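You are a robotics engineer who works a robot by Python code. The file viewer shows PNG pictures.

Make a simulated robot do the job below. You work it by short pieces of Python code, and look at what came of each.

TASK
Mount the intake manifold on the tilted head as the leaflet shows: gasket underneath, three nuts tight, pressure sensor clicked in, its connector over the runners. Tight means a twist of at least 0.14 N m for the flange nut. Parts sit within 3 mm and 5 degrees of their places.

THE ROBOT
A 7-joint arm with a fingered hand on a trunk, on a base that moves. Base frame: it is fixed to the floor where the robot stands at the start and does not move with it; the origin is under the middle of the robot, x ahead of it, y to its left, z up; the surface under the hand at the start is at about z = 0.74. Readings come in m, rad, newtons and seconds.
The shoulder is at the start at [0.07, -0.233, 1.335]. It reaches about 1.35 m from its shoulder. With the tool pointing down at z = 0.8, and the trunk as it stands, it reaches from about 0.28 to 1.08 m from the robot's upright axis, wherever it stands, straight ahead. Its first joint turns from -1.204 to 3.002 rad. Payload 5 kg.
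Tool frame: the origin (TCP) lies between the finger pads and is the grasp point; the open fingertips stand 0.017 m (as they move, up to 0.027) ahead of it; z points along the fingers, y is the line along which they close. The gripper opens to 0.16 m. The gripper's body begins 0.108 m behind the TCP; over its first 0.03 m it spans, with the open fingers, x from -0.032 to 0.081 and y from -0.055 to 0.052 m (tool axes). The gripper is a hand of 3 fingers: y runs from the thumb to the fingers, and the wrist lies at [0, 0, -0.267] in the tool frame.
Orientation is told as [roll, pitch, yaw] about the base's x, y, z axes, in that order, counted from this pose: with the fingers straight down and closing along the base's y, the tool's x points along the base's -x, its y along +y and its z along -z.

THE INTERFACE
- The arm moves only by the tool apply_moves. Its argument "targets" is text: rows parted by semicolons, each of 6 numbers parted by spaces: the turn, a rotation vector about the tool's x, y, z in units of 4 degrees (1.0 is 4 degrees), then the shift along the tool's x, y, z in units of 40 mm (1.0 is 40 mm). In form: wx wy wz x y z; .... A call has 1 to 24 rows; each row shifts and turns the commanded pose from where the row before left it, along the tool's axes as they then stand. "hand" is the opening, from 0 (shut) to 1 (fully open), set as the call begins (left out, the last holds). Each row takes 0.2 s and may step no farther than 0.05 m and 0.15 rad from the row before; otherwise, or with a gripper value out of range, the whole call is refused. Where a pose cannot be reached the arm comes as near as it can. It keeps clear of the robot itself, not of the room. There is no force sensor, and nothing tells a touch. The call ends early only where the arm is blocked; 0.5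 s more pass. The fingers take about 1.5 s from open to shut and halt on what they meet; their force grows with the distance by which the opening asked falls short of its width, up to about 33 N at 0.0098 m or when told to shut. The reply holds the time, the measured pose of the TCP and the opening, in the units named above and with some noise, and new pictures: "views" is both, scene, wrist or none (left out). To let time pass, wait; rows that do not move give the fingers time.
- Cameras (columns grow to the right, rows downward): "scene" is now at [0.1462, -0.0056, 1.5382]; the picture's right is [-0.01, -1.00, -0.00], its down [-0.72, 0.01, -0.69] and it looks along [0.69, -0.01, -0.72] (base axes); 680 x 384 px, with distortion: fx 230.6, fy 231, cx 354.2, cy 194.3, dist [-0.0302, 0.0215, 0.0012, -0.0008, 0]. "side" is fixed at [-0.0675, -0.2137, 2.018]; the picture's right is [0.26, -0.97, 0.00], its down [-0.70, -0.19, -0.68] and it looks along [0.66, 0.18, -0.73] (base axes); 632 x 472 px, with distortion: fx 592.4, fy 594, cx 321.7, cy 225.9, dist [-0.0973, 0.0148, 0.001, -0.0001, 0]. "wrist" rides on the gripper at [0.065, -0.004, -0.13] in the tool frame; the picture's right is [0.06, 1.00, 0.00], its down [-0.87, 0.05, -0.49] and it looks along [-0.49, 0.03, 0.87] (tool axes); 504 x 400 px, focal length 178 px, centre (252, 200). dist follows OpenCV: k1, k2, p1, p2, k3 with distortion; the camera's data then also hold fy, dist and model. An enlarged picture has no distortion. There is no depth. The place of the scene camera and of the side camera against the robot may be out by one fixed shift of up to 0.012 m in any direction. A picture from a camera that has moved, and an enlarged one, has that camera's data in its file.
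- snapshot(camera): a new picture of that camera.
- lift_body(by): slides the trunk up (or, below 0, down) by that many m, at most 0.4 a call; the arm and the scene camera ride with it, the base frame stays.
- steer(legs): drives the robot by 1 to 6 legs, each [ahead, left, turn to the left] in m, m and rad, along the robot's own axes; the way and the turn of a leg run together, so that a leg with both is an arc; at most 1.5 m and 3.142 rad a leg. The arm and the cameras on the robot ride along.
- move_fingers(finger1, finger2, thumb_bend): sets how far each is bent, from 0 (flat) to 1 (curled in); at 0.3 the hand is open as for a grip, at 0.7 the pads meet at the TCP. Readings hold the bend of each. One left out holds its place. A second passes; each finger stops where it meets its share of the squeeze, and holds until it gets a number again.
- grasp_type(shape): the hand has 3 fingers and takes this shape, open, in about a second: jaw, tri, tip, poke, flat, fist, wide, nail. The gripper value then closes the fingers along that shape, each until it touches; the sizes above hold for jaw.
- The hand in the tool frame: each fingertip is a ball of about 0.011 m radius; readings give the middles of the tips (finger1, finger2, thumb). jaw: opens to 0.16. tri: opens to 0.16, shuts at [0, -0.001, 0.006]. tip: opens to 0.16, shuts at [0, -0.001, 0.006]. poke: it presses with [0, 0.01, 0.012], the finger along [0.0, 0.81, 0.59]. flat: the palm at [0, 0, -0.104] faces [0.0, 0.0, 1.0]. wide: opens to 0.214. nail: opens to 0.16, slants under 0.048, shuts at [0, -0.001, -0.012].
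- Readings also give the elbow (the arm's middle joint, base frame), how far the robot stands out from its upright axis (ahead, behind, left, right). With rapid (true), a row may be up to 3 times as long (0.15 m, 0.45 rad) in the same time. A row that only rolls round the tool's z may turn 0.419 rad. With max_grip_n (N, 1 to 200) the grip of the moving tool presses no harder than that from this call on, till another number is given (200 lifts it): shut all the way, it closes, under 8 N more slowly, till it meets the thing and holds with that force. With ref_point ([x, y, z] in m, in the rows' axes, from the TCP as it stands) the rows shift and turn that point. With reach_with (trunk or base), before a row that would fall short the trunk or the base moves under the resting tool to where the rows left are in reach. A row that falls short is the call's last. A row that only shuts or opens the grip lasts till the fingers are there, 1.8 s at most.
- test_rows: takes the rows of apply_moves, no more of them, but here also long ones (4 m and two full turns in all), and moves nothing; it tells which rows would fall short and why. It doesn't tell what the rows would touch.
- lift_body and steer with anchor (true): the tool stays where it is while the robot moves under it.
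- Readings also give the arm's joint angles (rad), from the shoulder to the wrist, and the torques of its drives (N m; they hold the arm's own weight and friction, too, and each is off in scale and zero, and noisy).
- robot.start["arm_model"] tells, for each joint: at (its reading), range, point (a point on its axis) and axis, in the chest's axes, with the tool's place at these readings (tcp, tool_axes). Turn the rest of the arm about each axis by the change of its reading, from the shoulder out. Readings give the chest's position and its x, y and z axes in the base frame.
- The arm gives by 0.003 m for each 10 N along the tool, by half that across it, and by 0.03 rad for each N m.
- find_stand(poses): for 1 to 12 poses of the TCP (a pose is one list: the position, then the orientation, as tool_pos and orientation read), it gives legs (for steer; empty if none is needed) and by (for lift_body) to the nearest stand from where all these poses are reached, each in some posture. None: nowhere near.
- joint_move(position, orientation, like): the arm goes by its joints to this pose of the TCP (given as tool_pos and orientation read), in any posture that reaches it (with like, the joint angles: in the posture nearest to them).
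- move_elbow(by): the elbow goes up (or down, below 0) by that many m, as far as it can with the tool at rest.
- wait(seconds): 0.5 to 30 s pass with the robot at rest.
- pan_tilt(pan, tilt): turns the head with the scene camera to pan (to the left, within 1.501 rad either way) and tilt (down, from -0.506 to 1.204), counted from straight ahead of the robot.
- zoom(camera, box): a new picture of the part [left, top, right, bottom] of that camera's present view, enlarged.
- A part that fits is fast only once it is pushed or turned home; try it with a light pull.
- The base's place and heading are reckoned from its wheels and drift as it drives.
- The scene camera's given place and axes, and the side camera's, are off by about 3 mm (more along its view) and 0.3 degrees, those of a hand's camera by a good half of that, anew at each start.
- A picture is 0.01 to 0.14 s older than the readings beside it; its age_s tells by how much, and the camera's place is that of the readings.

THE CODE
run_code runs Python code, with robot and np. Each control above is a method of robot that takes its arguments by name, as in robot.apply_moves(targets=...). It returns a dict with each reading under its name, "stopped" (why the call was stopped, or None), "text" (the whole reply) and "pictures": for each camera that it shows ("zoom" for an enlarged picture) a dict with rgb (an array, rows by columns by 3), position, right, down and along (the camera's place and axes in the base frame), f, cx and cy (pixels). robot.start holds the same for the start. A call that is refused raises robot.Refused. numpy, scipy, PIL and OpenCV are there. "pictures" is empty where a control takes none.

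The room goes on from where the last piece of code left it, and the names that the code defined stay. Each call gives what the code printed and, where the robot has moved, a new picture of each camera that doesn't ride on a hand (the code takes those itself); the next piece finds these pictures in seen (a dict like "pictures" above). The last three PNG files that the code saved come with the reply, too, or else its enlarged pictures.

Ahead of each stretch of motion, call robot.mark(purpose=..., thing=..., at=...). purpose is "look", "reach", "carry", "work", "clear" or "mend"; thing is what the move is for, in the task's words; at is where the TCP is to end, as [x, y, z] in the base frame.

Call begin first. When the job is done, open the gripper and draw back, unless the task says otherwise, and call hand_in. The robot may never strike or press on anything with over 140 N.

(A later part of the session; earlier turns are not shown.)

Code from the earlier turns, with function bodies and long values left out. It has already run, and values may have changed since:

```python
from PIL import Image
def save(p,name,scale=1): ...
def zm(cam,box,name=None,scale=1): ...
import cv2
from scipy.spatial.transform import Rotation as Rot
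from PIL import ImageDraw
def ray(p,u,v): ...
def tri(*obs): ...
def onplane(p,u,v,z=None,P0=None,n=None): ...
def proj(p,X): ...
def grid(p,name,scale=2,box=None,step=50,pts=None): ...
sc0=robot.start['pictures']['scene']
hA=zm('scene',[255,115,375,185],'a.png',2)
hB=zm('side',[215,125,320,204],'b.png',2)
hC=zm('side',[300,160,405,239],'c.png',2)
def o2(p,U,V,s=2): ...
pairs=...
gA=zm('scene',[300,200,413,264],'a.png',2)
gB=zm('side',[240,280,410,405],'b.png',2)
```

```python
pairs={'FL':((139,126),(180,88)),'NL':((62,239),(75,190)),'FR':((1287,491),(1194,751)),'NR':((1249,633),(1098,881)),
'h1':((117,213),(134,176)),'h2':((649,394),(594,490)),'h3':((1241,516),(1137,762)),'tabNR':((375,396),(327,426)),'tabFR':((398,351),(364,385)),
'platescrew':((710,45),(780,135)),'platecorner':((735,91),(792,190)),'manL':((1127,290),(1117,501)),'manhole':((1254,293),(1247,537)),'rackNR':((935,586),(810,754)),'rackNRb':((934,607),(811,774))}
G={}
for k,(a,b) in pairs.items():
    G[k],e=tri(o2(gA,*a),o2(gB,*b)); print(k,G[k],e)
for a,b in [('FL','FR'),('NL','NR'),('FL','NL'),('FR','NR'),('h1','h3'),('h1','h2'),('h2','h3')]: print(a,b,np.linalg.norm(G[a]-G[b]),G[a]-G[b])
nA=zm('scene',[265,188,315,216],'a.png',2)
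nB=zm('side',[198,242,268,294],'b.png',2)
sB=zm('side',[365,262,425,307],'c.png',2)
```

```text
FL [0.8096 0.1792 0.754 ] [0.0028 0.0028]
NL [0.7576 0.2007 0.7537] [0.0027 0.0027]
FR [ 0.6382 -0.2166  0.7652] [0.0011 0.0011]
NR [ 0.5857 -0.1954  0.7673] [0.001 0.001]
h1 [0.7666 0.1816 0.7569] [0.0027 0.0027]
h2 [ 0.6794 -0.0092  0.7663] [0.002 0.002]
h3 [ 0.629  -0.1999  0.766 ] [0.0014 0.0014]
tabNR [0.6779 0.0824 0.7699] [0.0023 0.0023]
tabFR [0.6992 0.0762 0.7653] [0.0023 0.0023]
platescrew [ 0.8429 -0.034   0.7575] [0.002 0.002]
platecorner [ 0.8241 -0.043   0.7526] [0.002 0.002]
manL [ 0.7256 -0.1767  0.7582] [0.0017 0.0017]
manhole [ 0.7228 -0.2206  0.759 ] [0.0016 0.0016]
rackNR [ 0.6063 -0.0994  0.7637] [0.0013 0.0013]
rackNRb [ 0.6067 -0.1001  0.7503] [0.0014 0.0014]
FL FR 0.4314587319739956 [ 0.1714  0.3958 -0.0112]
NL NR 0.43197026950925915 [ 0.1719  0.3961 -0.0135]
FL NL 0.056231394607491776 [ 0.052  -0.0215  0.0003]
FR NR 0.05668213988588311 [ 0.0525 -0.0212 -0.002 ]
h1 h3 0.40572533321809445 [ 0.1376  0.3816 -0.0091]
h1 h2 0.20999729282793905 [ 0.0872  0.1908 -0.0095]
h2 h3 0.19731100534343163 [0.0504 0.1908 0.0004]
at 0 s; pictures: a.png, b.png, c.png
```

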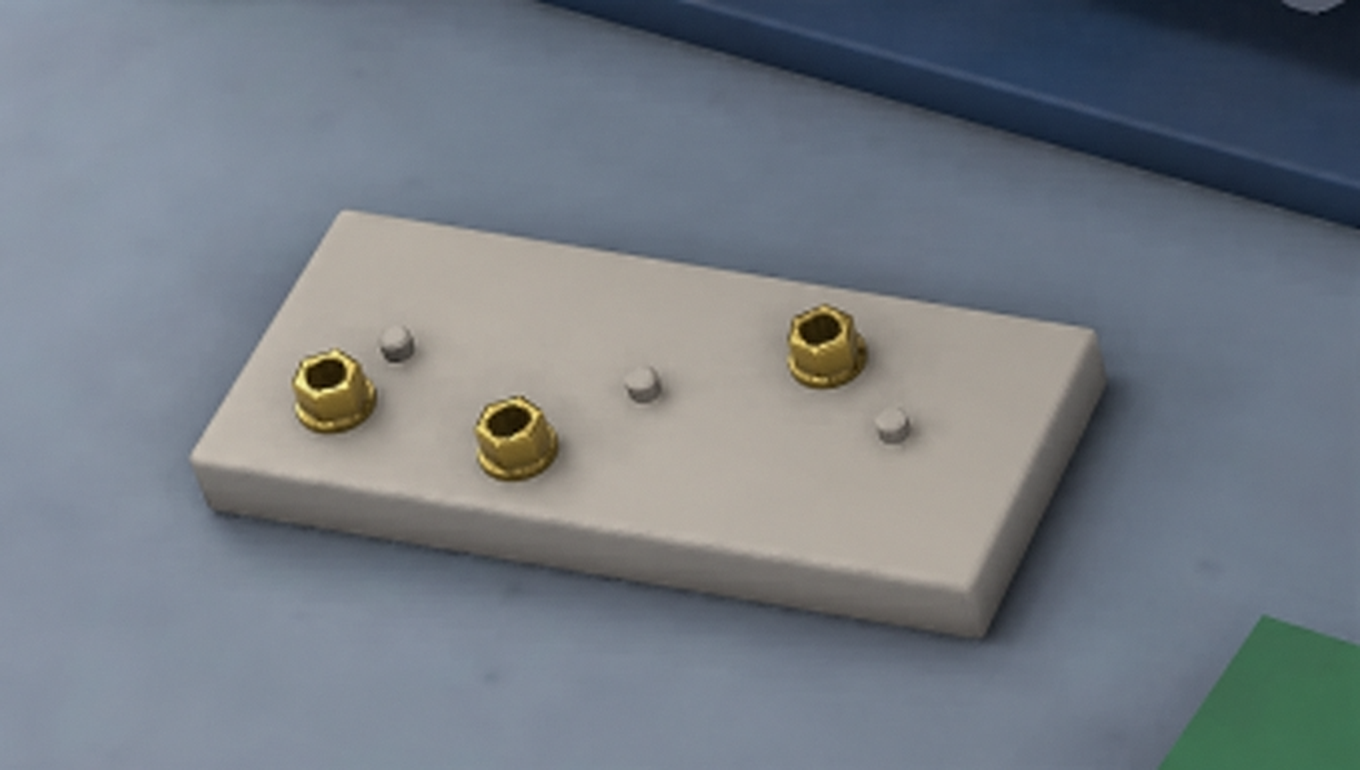

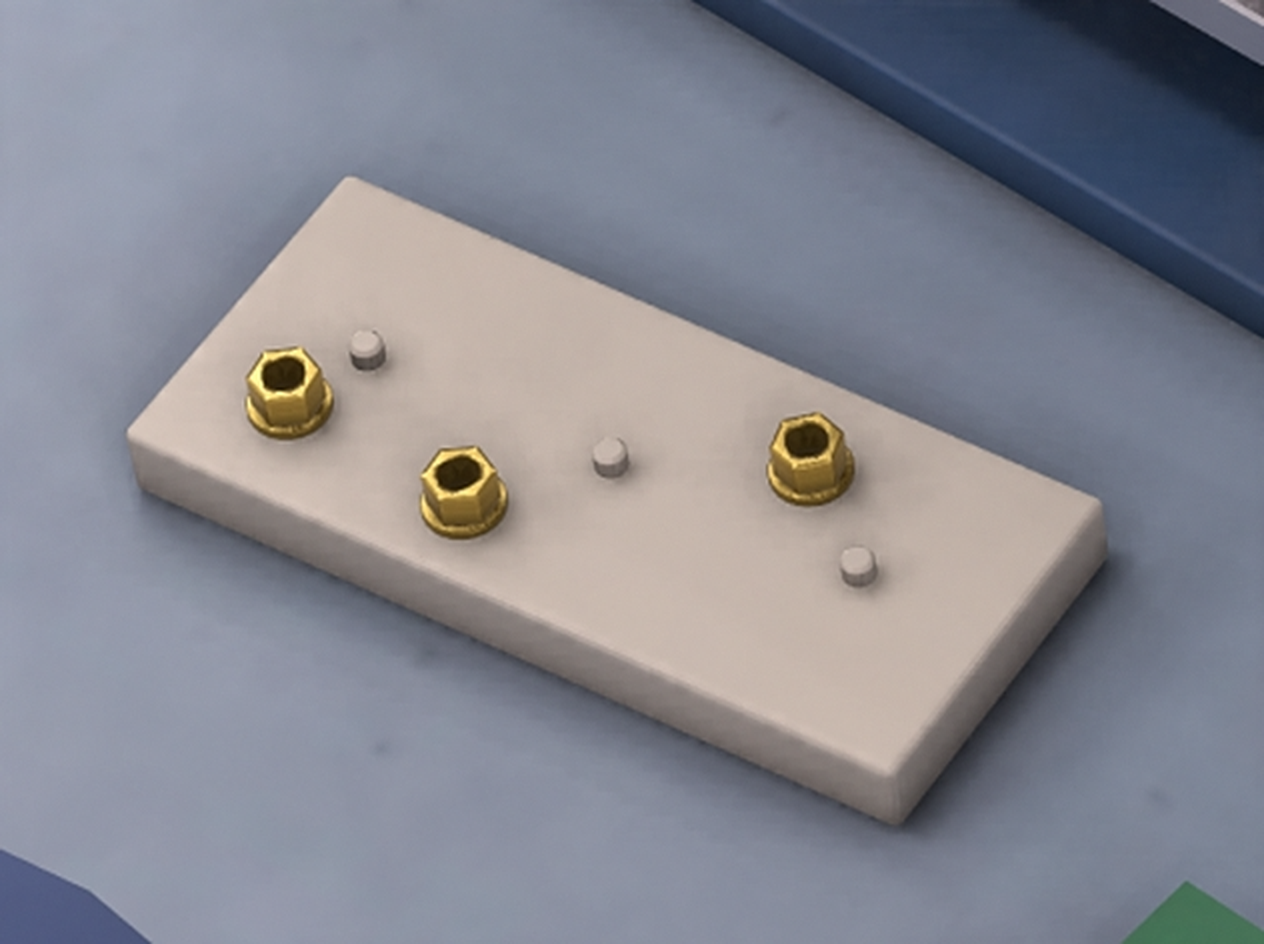

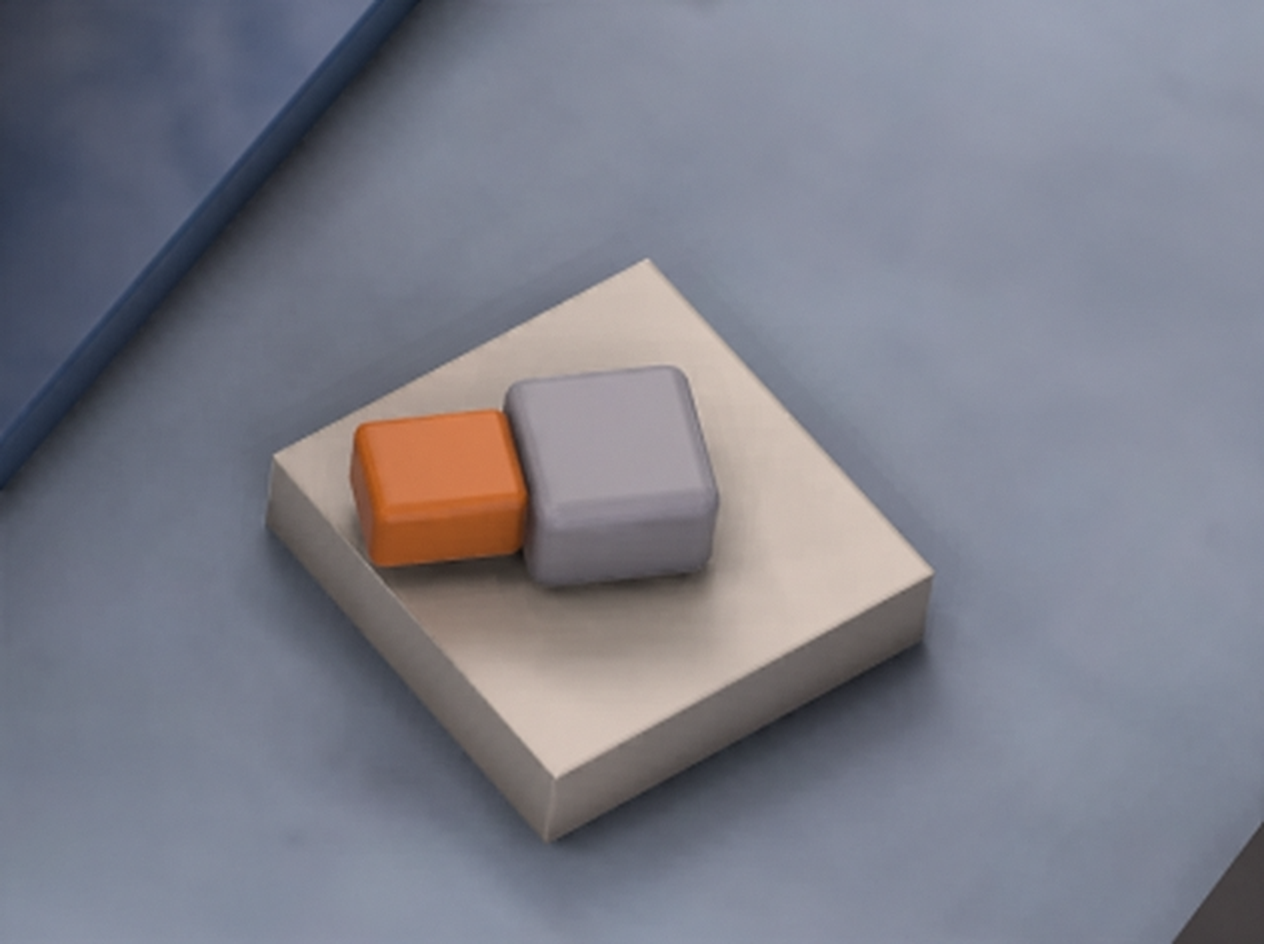

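```python
r=robot.snapshot(camera='wrist'); w0=r['pictures']['wrist']; save(w0,'a.png',2); print(r['text']); print({k:v for k,v in w0.items() if k!='rgb'})
dA=zm('scene',[358,152,408,180],'b.png',2)
dB=zm('side',[370,205,445,261],'c.png',2)
```

```text
taken
{'position': array([ 0.6295, -0.0438,  1.3052]), 'right': array([-0.0624,  0.9981,  0.0002]), 'down': array([0.8696, 0.0543, 0.4909]), 'along': array([ 0.4899,  0.0308, -0.8712]), 'f': 177.8, 'cx': 252.0, 'cy': 200.0, 'age_s': 0.021}
at 0 s; pictures: a.png, b.png, c.png
```

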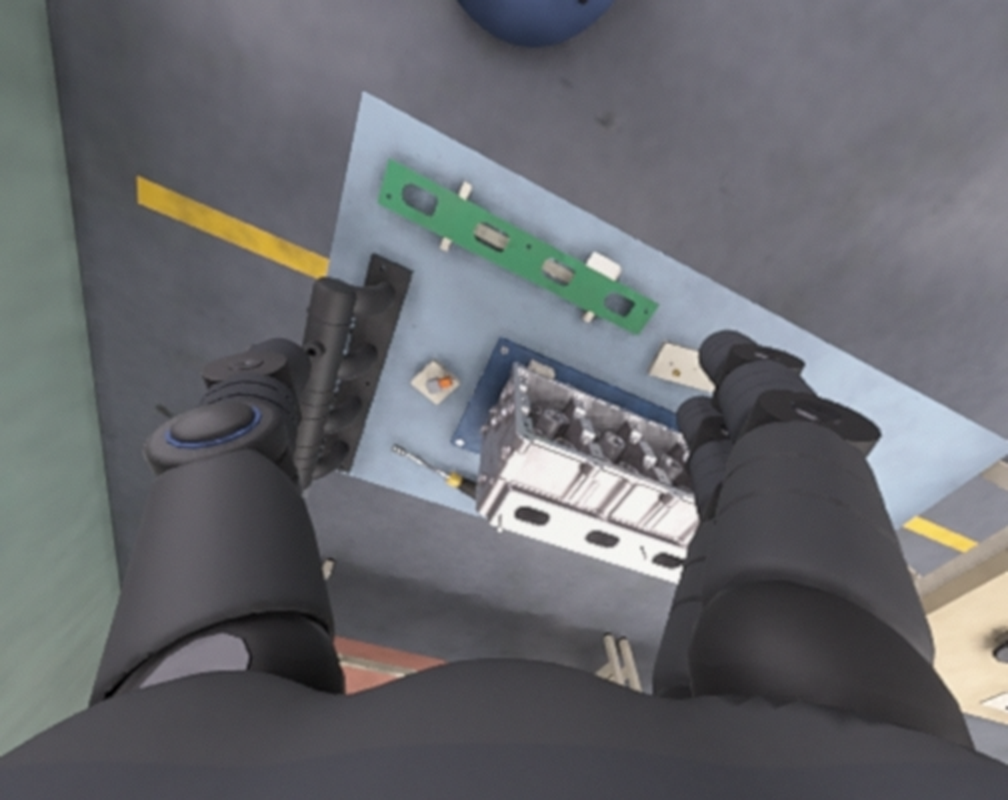

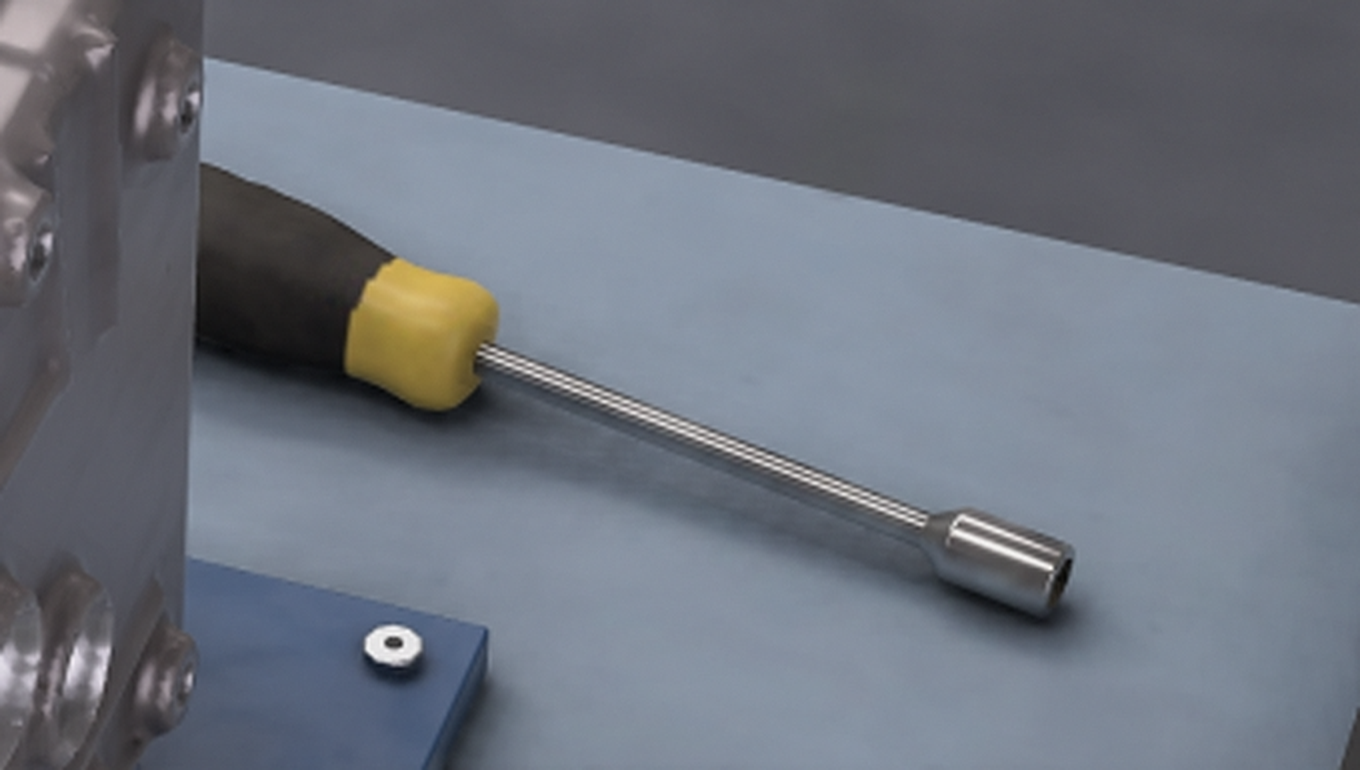

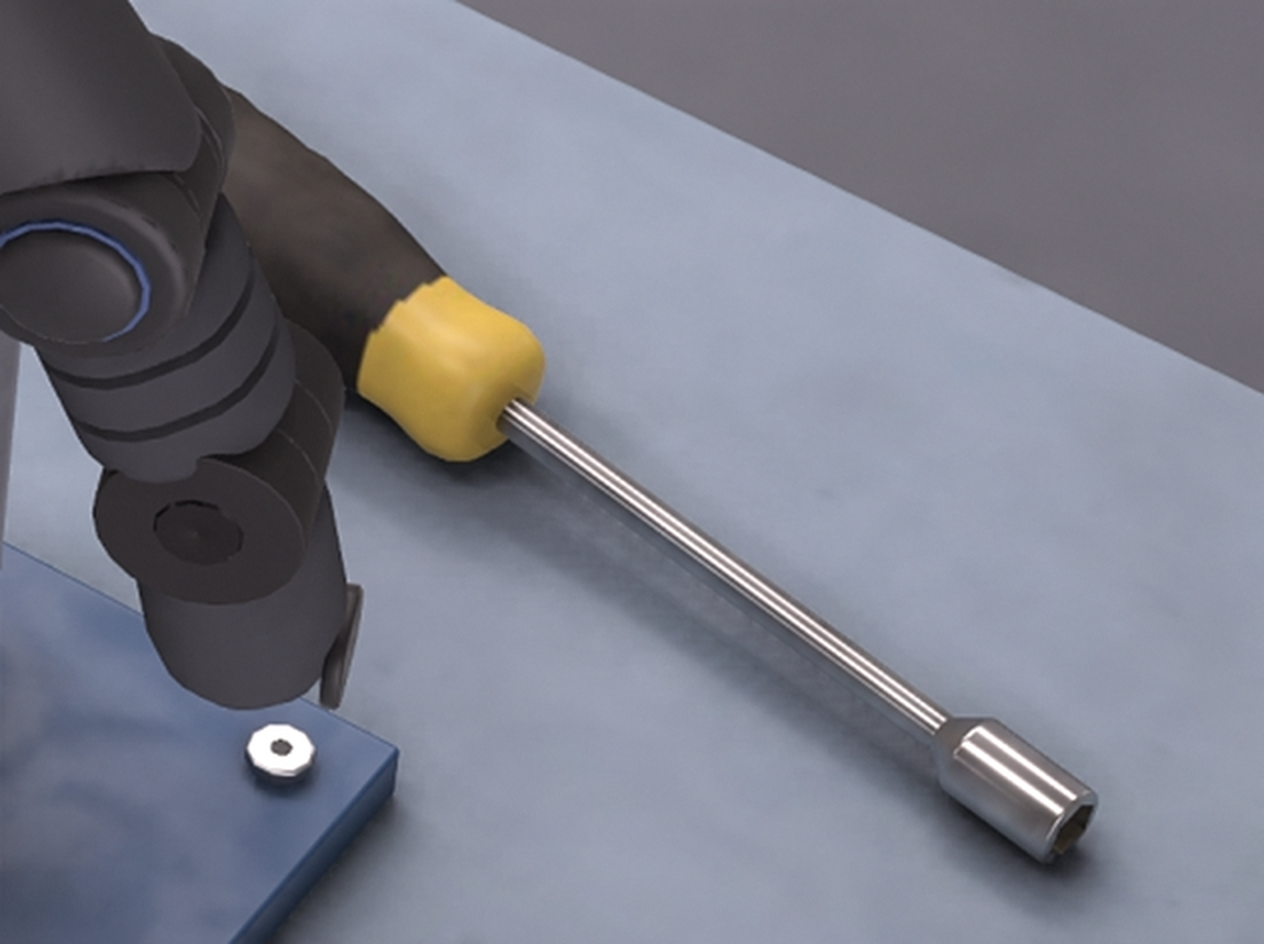

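```python
wA=zm('wrist',[185,70,335,189],'a.png',2.5)
wB=zm('wrist',[215,180,365,299],'b.png',2.5)
wC=zm('wrist',[125,120,275,250],'c.png',2.5)
print(wA['rgb'].shape, wA['f'])
```

```text
(400, 504, 3) 597.4
at 0 s; pictures: a.png, b.png, c.png
```

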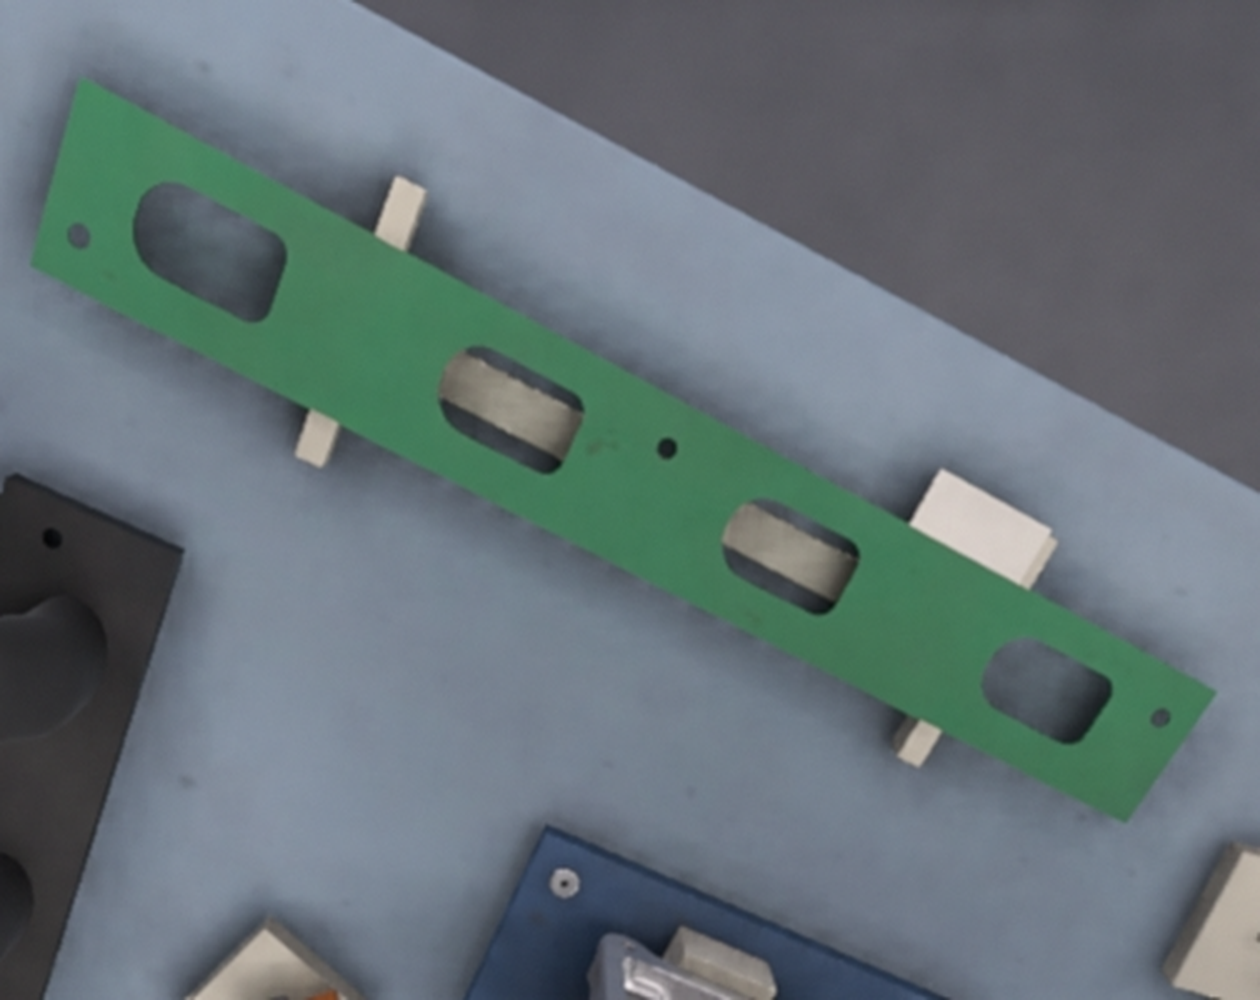

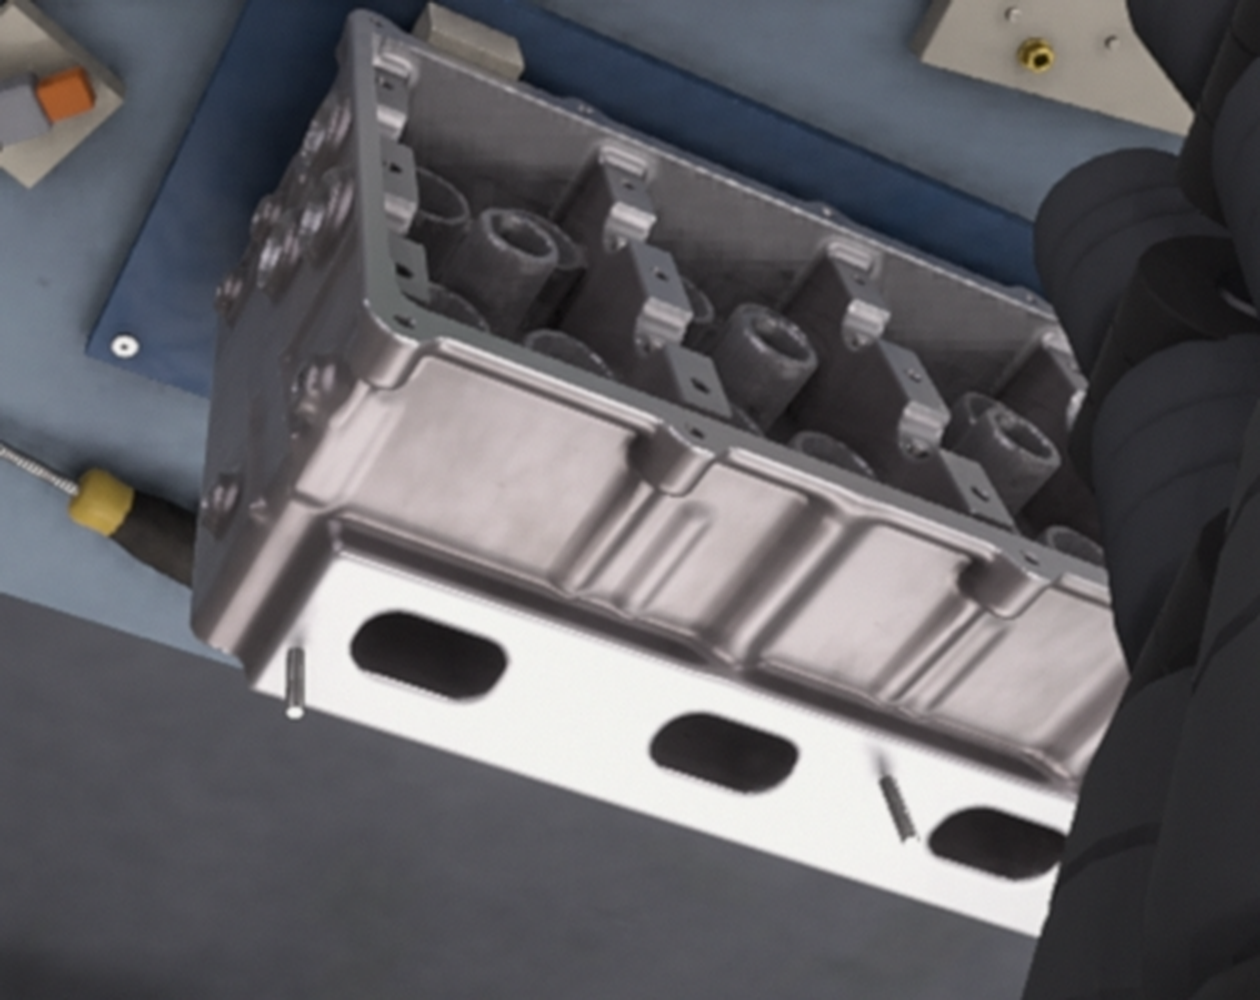

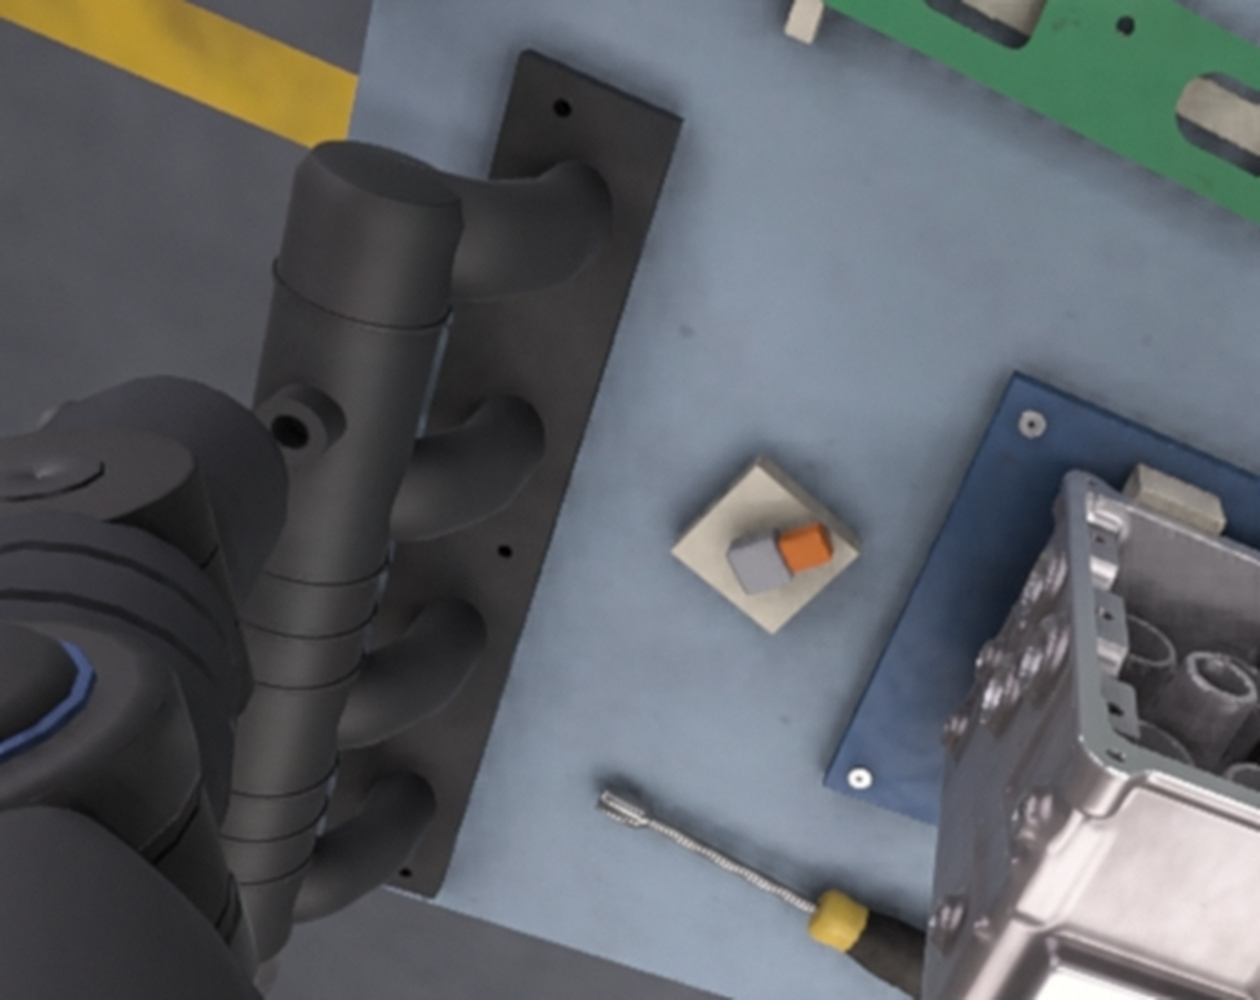

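```python
mA=zm('scene',[360,135,450,235],'a.png',2)
mB=zm('side',[370,215,520,370],'b.png',2)
```

```text
at 0 s; pictures: a.png, b.png
```

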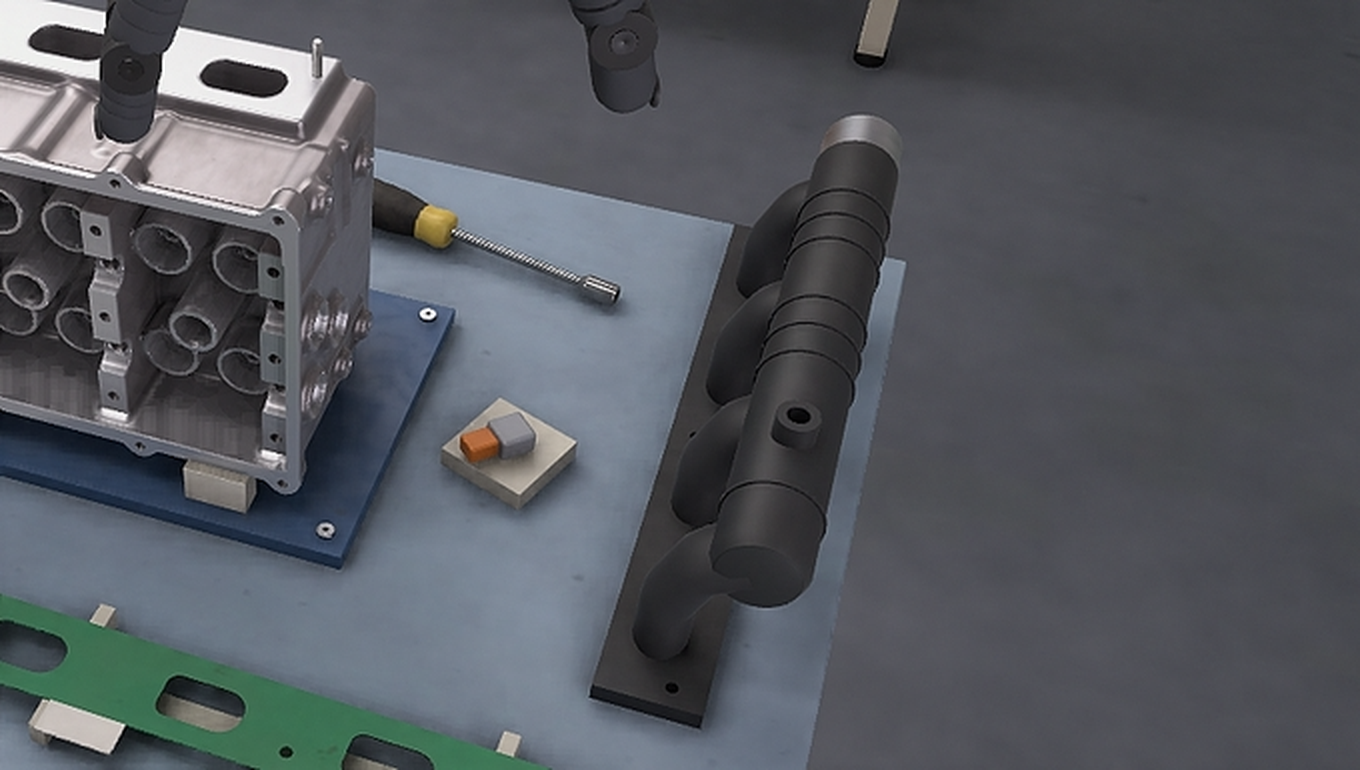

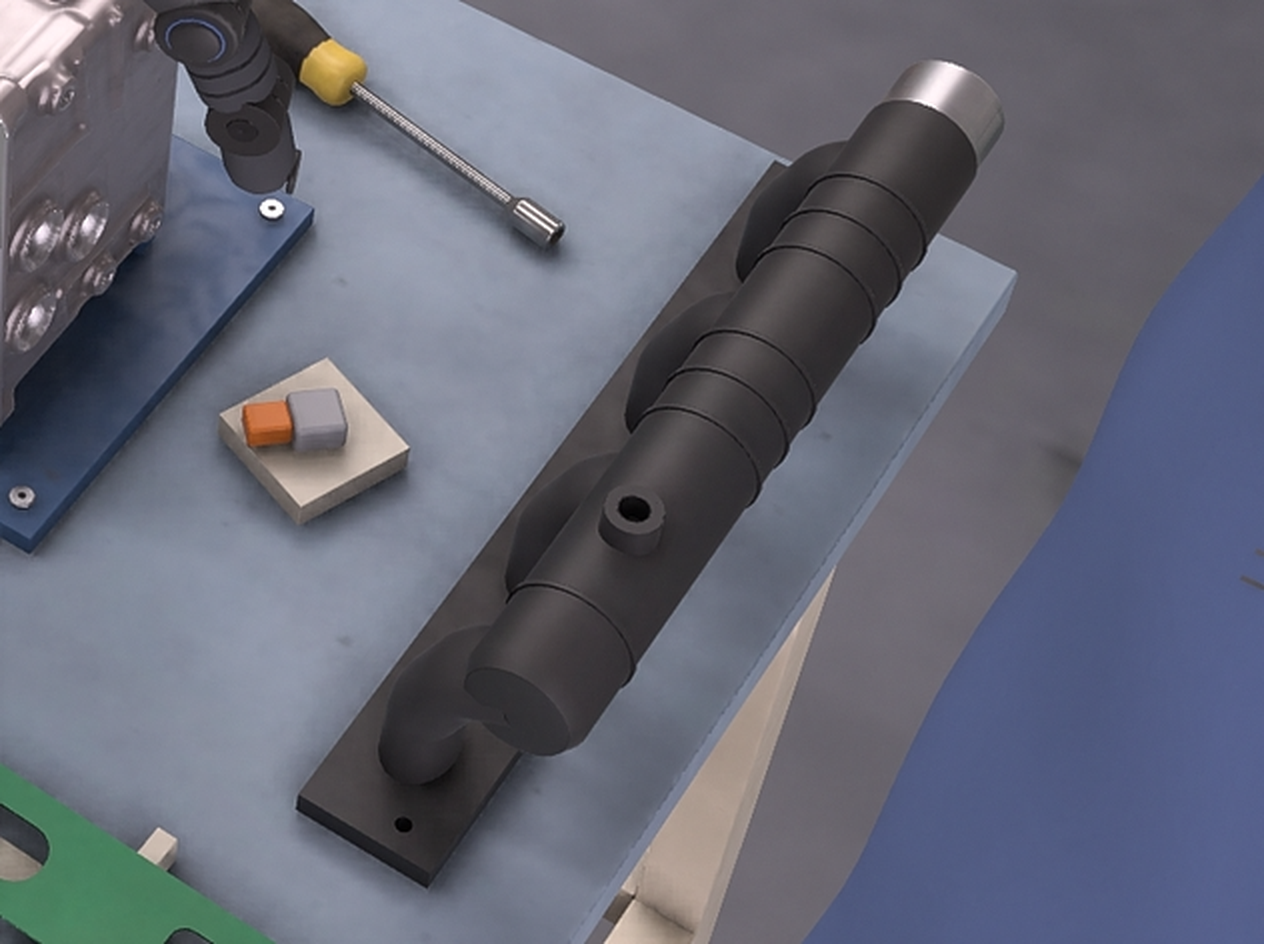

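```python
from scipy.optimize import least_squares
OBS=[] # (name, camkey, pic, u, v)
def add(key,p,s,d):
    for k,(U,V) in d.items(): OBS.append((k,key,p,(U+.5)/s-.5,(V+.5)/s-.5))
add('scene',hA,2,{'s1base':(234,175),'s1top':(221,127),'s2base':(668,267),'s2top':(660,221),'s3base':(1151,327),'s3top':(1153,278),'cFL':(277,122),'cNL':(190,193),'port1':(339,183),'port2':(564,230),'port4':(1048,330),'boltA':(351,363),'boltB':(586,415),'boltC':(864,481),'boltD':(1097,533),'cNR':(1130,392),'cFR':(1183,303),'psFR':(1310,666)})
add('side',hB,2,{'s1base':(215,236),'s1top':(203,159),'s2base':(912,596),'s2top':(907,518),'cFL':(311,126),'cNL':(130,262),'port1':(391,290),'port2':(755,472),'boltA':(321,685),'boltB':(685,880)})
add('side',hC,2,{'boltC':(101,697),'boltD':(468,891),'cNR':(625,608)})
add('scene',gA,2,{k:v[0] for k,v in pairs.items()}); add('side',gB,2,{k:v[1] for k,v in pairs.items()})
add('wrist',wA,2.5,{'NR':(82,77),'FR':(31,265),'NL':(1217,692),'FL':(1126,823),'h3':(78,235),'h2':(667,447),'h1':(1160,717),'tabNR':(942,469),'tabFR':(909,523),'platescrew':(564,883),'platecorner':(547,826),'manL':(184,551),'manhole':(52,538)})
add('wrist',wB,2.5,{'s3base':(295,651),'s3top':(295,712),'s2base':(886,779),'s2top':(911,838),'port4':(429,656),'boltD':(404,321),'boltC':(696,433),'boltB':(1030,558),'cNR':(337,556),'cFR':(253,688),'psFR':(124,346),'nut3':(1037,58),'port2':(1000,843)})
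add('wrist',wC,2.5,{'manhole':(562,107),'mh2':(505,551),'mh1':(405,873),'boss':(290,431),'shL':(860,552),'shN':(761,459),'shR':(671,551),'shF':(772,634),'psFR':(859,778),'platescrew':(1031,423),'dshaft':(814,909),'dtip':(603,799),'manL':(683,121),'manR':(524,52),'manFL':(435,897)})
add('scene',mA,2,{'mh2':(692,434),'boss':(798,414),'shL':(442,447),'shN':(519,495),'shR':(577,443),'shF':(501,398),'dshaft':(453,232),'dtip':(616,295),'manR':(700,713),'manFL':(734,224),'tabFRc':(906,261)})
add('side',mB,2,{'boss':(633,509),'shL':(219,415),'shN':(301,506),'shR':(410,449),'shF':(327,358),'dshaft':(354,87),'dtip':(556,236),'manR':(428,872),'manFL':(775,161),'psFR':(271,208),'tabFRc':(1017,271)})
add('scene',nA,2,{'nut1':(324,373),'nut2':(508,421),'nut3':(820,329),'trNR':(968,590),'trFR':(1094,329),'trFL':(343,210),'trNL':(191,458)})
add('side',nB,2,{'nut1':(284,374),'nut2':(459,473),'nut3':(807,438),'trNR':(893,777),'trFR':(1102,503),'trFL':(349,177),'trNL':(127,433)})
def corr(p,c):
    q=dict(p);R=Rot.from_rotvec(c[3:6]).as_matrix()
    q['position']=np.array(p['position'])+c[:3]
    for k in('right','down','along'): q[k]=R@np.array(p[k])
    return q
def bundle(OBS,sig,extra=None):
    from collections import Counter
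    cnt=Counter()
    for n in set((o[0],o[1]) for o in OBS): cnt[n[0]]+=1
    names=[n for n in dict.fromkeys(o[0] for o in OBS) if cnt[n]>1]; keys=list(sig)
    X0=np.array([tri(*[(o[2],o[3],o[4]) for o in OBS if o[0]==n])[0] for n in names])
    ob=[o for o in OBS if o[0] in names]
    def f(x):
        C={k:x[6*i:6*i+6] for i,k in enumerate(keys)};X=dict(zip(names,x[6*len(keys):].reshape(-1,3)))
        cache={};res=[]
        for n,k,p,u,v in ob:
            if id(p) not in cache: cache[id(p)]=corr(p,C[k])
            res+=list((proj(cache[id(p)],X[n])-[u,v])/0.5)
        for k in keys: res+=list(C[k][:3]/sig[k][0])+list(C[k][3:]/sig[k][1])
        if extra: res+=extra(X)
        return np.array(res)
    s=least_squares(f,np.r_[np.zeros(6*len(keys)),X0.ravel()],x_scale=0.001,loss='soft_l1')
    C={k:s.x[6*i:6*i+6] for i,k in enumerate(keys)};X=dict(zip(names,s.x[6*len(keys):].reshape(-1,3)))
    rr=s.fun[:2*len(ob)].reshape(-1,2)*.5
    return C,X,[(o[0],o[1],r) for o,r in zip(ob,rr)]
def ex(X):
    z=[X[k][2] for k in('FL','NL','FR','NR','h1','h2','h3')]
    return list((np.array(z)-np.mean(z))/0.0005)
C,X,rr=bundle(OBS,{'scene':(0.008,0.005),'side':(0.008,0.005),'wrist':(0.002,0.004)},ex)
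print(C)
for k,v in X.items(): print(k,v)
print([(a,b,np.round(r,1)) for a,b,r in rr if np.linalg.norm(r)>0.8])
```

```text
{'scene': array([-0.0002,  0.0021,  0.0029,  0.0019,  0.0007,  0.001 ]), 'side': array([ 0.0025,  0.0011,  0.0014, -0.002 ,  0.0026,  0.0027]), 'wrist': array([-0.0001, -0.0002, -0.0003, -0.0015, -0.0015, -0.0021])}
s1base [1.1059 0.3597 0.9786]
s1top [1.1057 0.3598 1.0012]
s2base [1.0273 0.1661 0.9808]
s2top [1.0299 0.1673 1.0008]
s3base [ 0.9815 -0.0278  0.9806]
s3top [ 0.9837 -0.0279  1.0015]
cFL [1.1505 0.3526 0.9782]
cNL [1.0918 0.3751 0.9786]
port1 [1.0977 0.3133 0.979 ]
port2 [1.0588 0.2128 0.9793]
port4 [0.9822 0.013  0.9794]
boltA [0.9727 0.2843 0.9742]
boltB [0.9348 0.188  0.9753]
boltC [0.8952 0.0808 0.973 ]
boltD [ 0.8614 -0.0051  0.9743]
cNR [ 0.9443 -0.0178  0.977 ]
cFR [ 0.9986 -0.0404  0.9803]
psFR [ 1.0369 -0.1052  0.7546]
FL [0.8078 0.1818 0.755 ]
NL [0.756  0.2032 0.7548]
FR [ 0.6442 -0.2158  0.7548]
NR [ 0.5924 -0.1947  0.7546]
h1 [0.7669 0.1848 0.755 ]
h2 [ 0.686  -0.0059  0.755 ]
h3 [ 0.635  -0.1992  0.7552]
tabNR [0.687  0.0879 0.7545]
tabFR [0.7051 0.0804 0.7552]
platescrew [ 0.8459 -0.0312  0.753 ]
platecorner [ 0.824  -0.0399  0.7517]
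manL [ 0.7311 -0.1747  0.7493]
manhole [ 0.7287 -0.2195  0.7501]
rackNR [ 0.6136 -0.0974  0.75  ]
rackNRb [ 0.6142 -0.0981  0.7358]
nut3 [0.8704 0.2645 0.7576]
mh2 [ 0.9202 -0.2634  0.7551]
boss [ 0.8159 -0.2825  0.8746]
shL [ 0.9121 -0.1053  0.7534]
shN [ 0.8705 -0.149   0.7546]
shR [ 0.9184 -0.1908  0.7498]
shF [ 0.9583 -0.1463  0.7513]
dshaft [ 1.1239 -0.129   0.754 ]
dtip [ 1.0638 -0.2363  0.7453]
manR [ 0.7098 -0.232   0.7504]
manFL [ 1.1341 -0.3304  0.7487]
tabFRc [ 1.1025 -0.4469  0.7403]
nut1 [0.8602 0.3462 0.7591]
nut2 [0.8498 0.3133 0.7579]
trNR [0.819  0.2328 0.7487]
trFR [0.8746 0.2189 0.7519]
trFL [0.9059 0.3549 0.7514]
trNL [0.8496 0.3688 0.75  ]
[('cFL', 'scene', array([-1.5, -0.1])), ('cNR', 'scene', array([-0.8, -0.5])), ('platecorner', 'side', array([-1.3,  0.4])), ('tabNR', 'wrist', array([-0.8, -0.2])), ('manL', 'wrist', array([-1.4,  0.4])), ('cNR', 'wrist', array([ 0.1, -0.8])), ('nut3', 'wrist', array([0.9, 1.4])), ('shN', 'wrist', array([-1.3,  1.4])), ('manL', 'wrist', array([-1.2, -0. ])), ('mh2', 'scene', array([ 0.8, -0.2])), ('manR', 'scene', array([0.6, 0.9])), ('shN', 'side', array([-1.3,  0.6]))]
at 0 s; pictures: none, as the robot has not moved
```

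```python
AM=robot.start['arm_model']; Q0=np.array(AM['at']); RNG=np.array(AM['range']); PT=np.array(AM['point']); AX=np.array(AM['axis']); AX/=np.linalg.norm(AX,axis=1)[:,None]
TA=np.array(AM['tool_axes']).T; TC=np.array(AM['tcp'])
def fk(q,allp=False):
    R=np.eye(3);t=np.zeros(3);P=[];A=[]
    for i in range(7):
        P.append(R@PT[i]+t);A.append(R@AX[i])
        Ri=Rot.from_rotvec(AX[i]*(q[i]-Q0[i])).as_matrix()
        t=R@(PT[i]-Ri@PT[i])+t;R=R@Ri
    if allp: return R@TC+t,R@TA,np.array(P),np.array(A)
    return R@TC+t,R@TA
R0=np.diag([-1.,1,-1])
def ori2R(o): return Rot.from_euler('xyz',o).as_matrix()@R0
def R2ori(R): return Rot.from_matrix(R@R0).as_euler('xyz')
def ik(p,R,q0,w=0.02):
    def f(q):
        a,b=fk(q);return np.r_[(a-p)*10,Rot.from_matrix(b@R.T).as_rotvec()*3,w*(q-q0)]
    s=least_squares(f,np.clip(q0,RNG[:,0]+.02,RNG[:,1]-.02),bounds=(RNG[:,0]+.01,RNG[:,1]-.01))
    return s.x,np.linalg.norm(s.fun[:6])
for uv in [(0,355),(880,935)]: 
    P=onplane(corr(gB,C['side']),uv[0]/2,uv[1]/2,z=0.738);print('edge',P,P@[.936,-.352,0])
ps=[robot.snapshot(camera='wrist') for i in range(6)]
print(ps[0].keys())
print(np.array([np.r_[p['pictures']['wrist']['position'],p['pictures']['wrist']['along']] for p in ps]))
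print(np.array([robot.snapshot(camera='scene')['pictures']['scene']['position'] for p in range(3)]))
import inspect; print([m for m in dir(robot) if not m.startswith('_')])
print(robot.test_rows(targets='0 0 0 0 0 1')['text'])
```

```text
edge [0.6943 0.2097 0.738 ] 0.5760307111873618
edge [ 0.565  -0.1321  0.738 ] 0.5753667341616299
dict_keys(['stopped', 'text', 'taken', 'pictures'])
[[ 0.6295 -0.0438  1.3052  0.4899  0.0308 -0.8712]
 [ 0.6295 -0.0438  1.3052  0.4899  0.0308 -0.8712]
 [ 0.6295 -0.0438  1.3052  0.4899  0.0308 -0.8712]
 [ 0.6295 -0.0438  1.3052  0.4899  0.0308 -0.8712]
 [ 0.6295 -0.0438  1.3052  0.4899  0.0308 -0.8712]
 [ 0.6295 -0.0438  1.3052  0.4899  0.0308 -0.8712]]
[[ 0.1462 -0.0056  1.5382]
 [ 0.1462 -0.0056  1.5382]
 [ 0.1462 -0.0056  1.5382]]
['Refused', 'start']
every row is in reach
fingertips at the last pose, as now bent (base frame): [[0.677, 0.051, 1.13], [0.707, 0.051, 1.13], [0.692, -0.131, 1.132]]
at 0 s; pictures: scene, side
```

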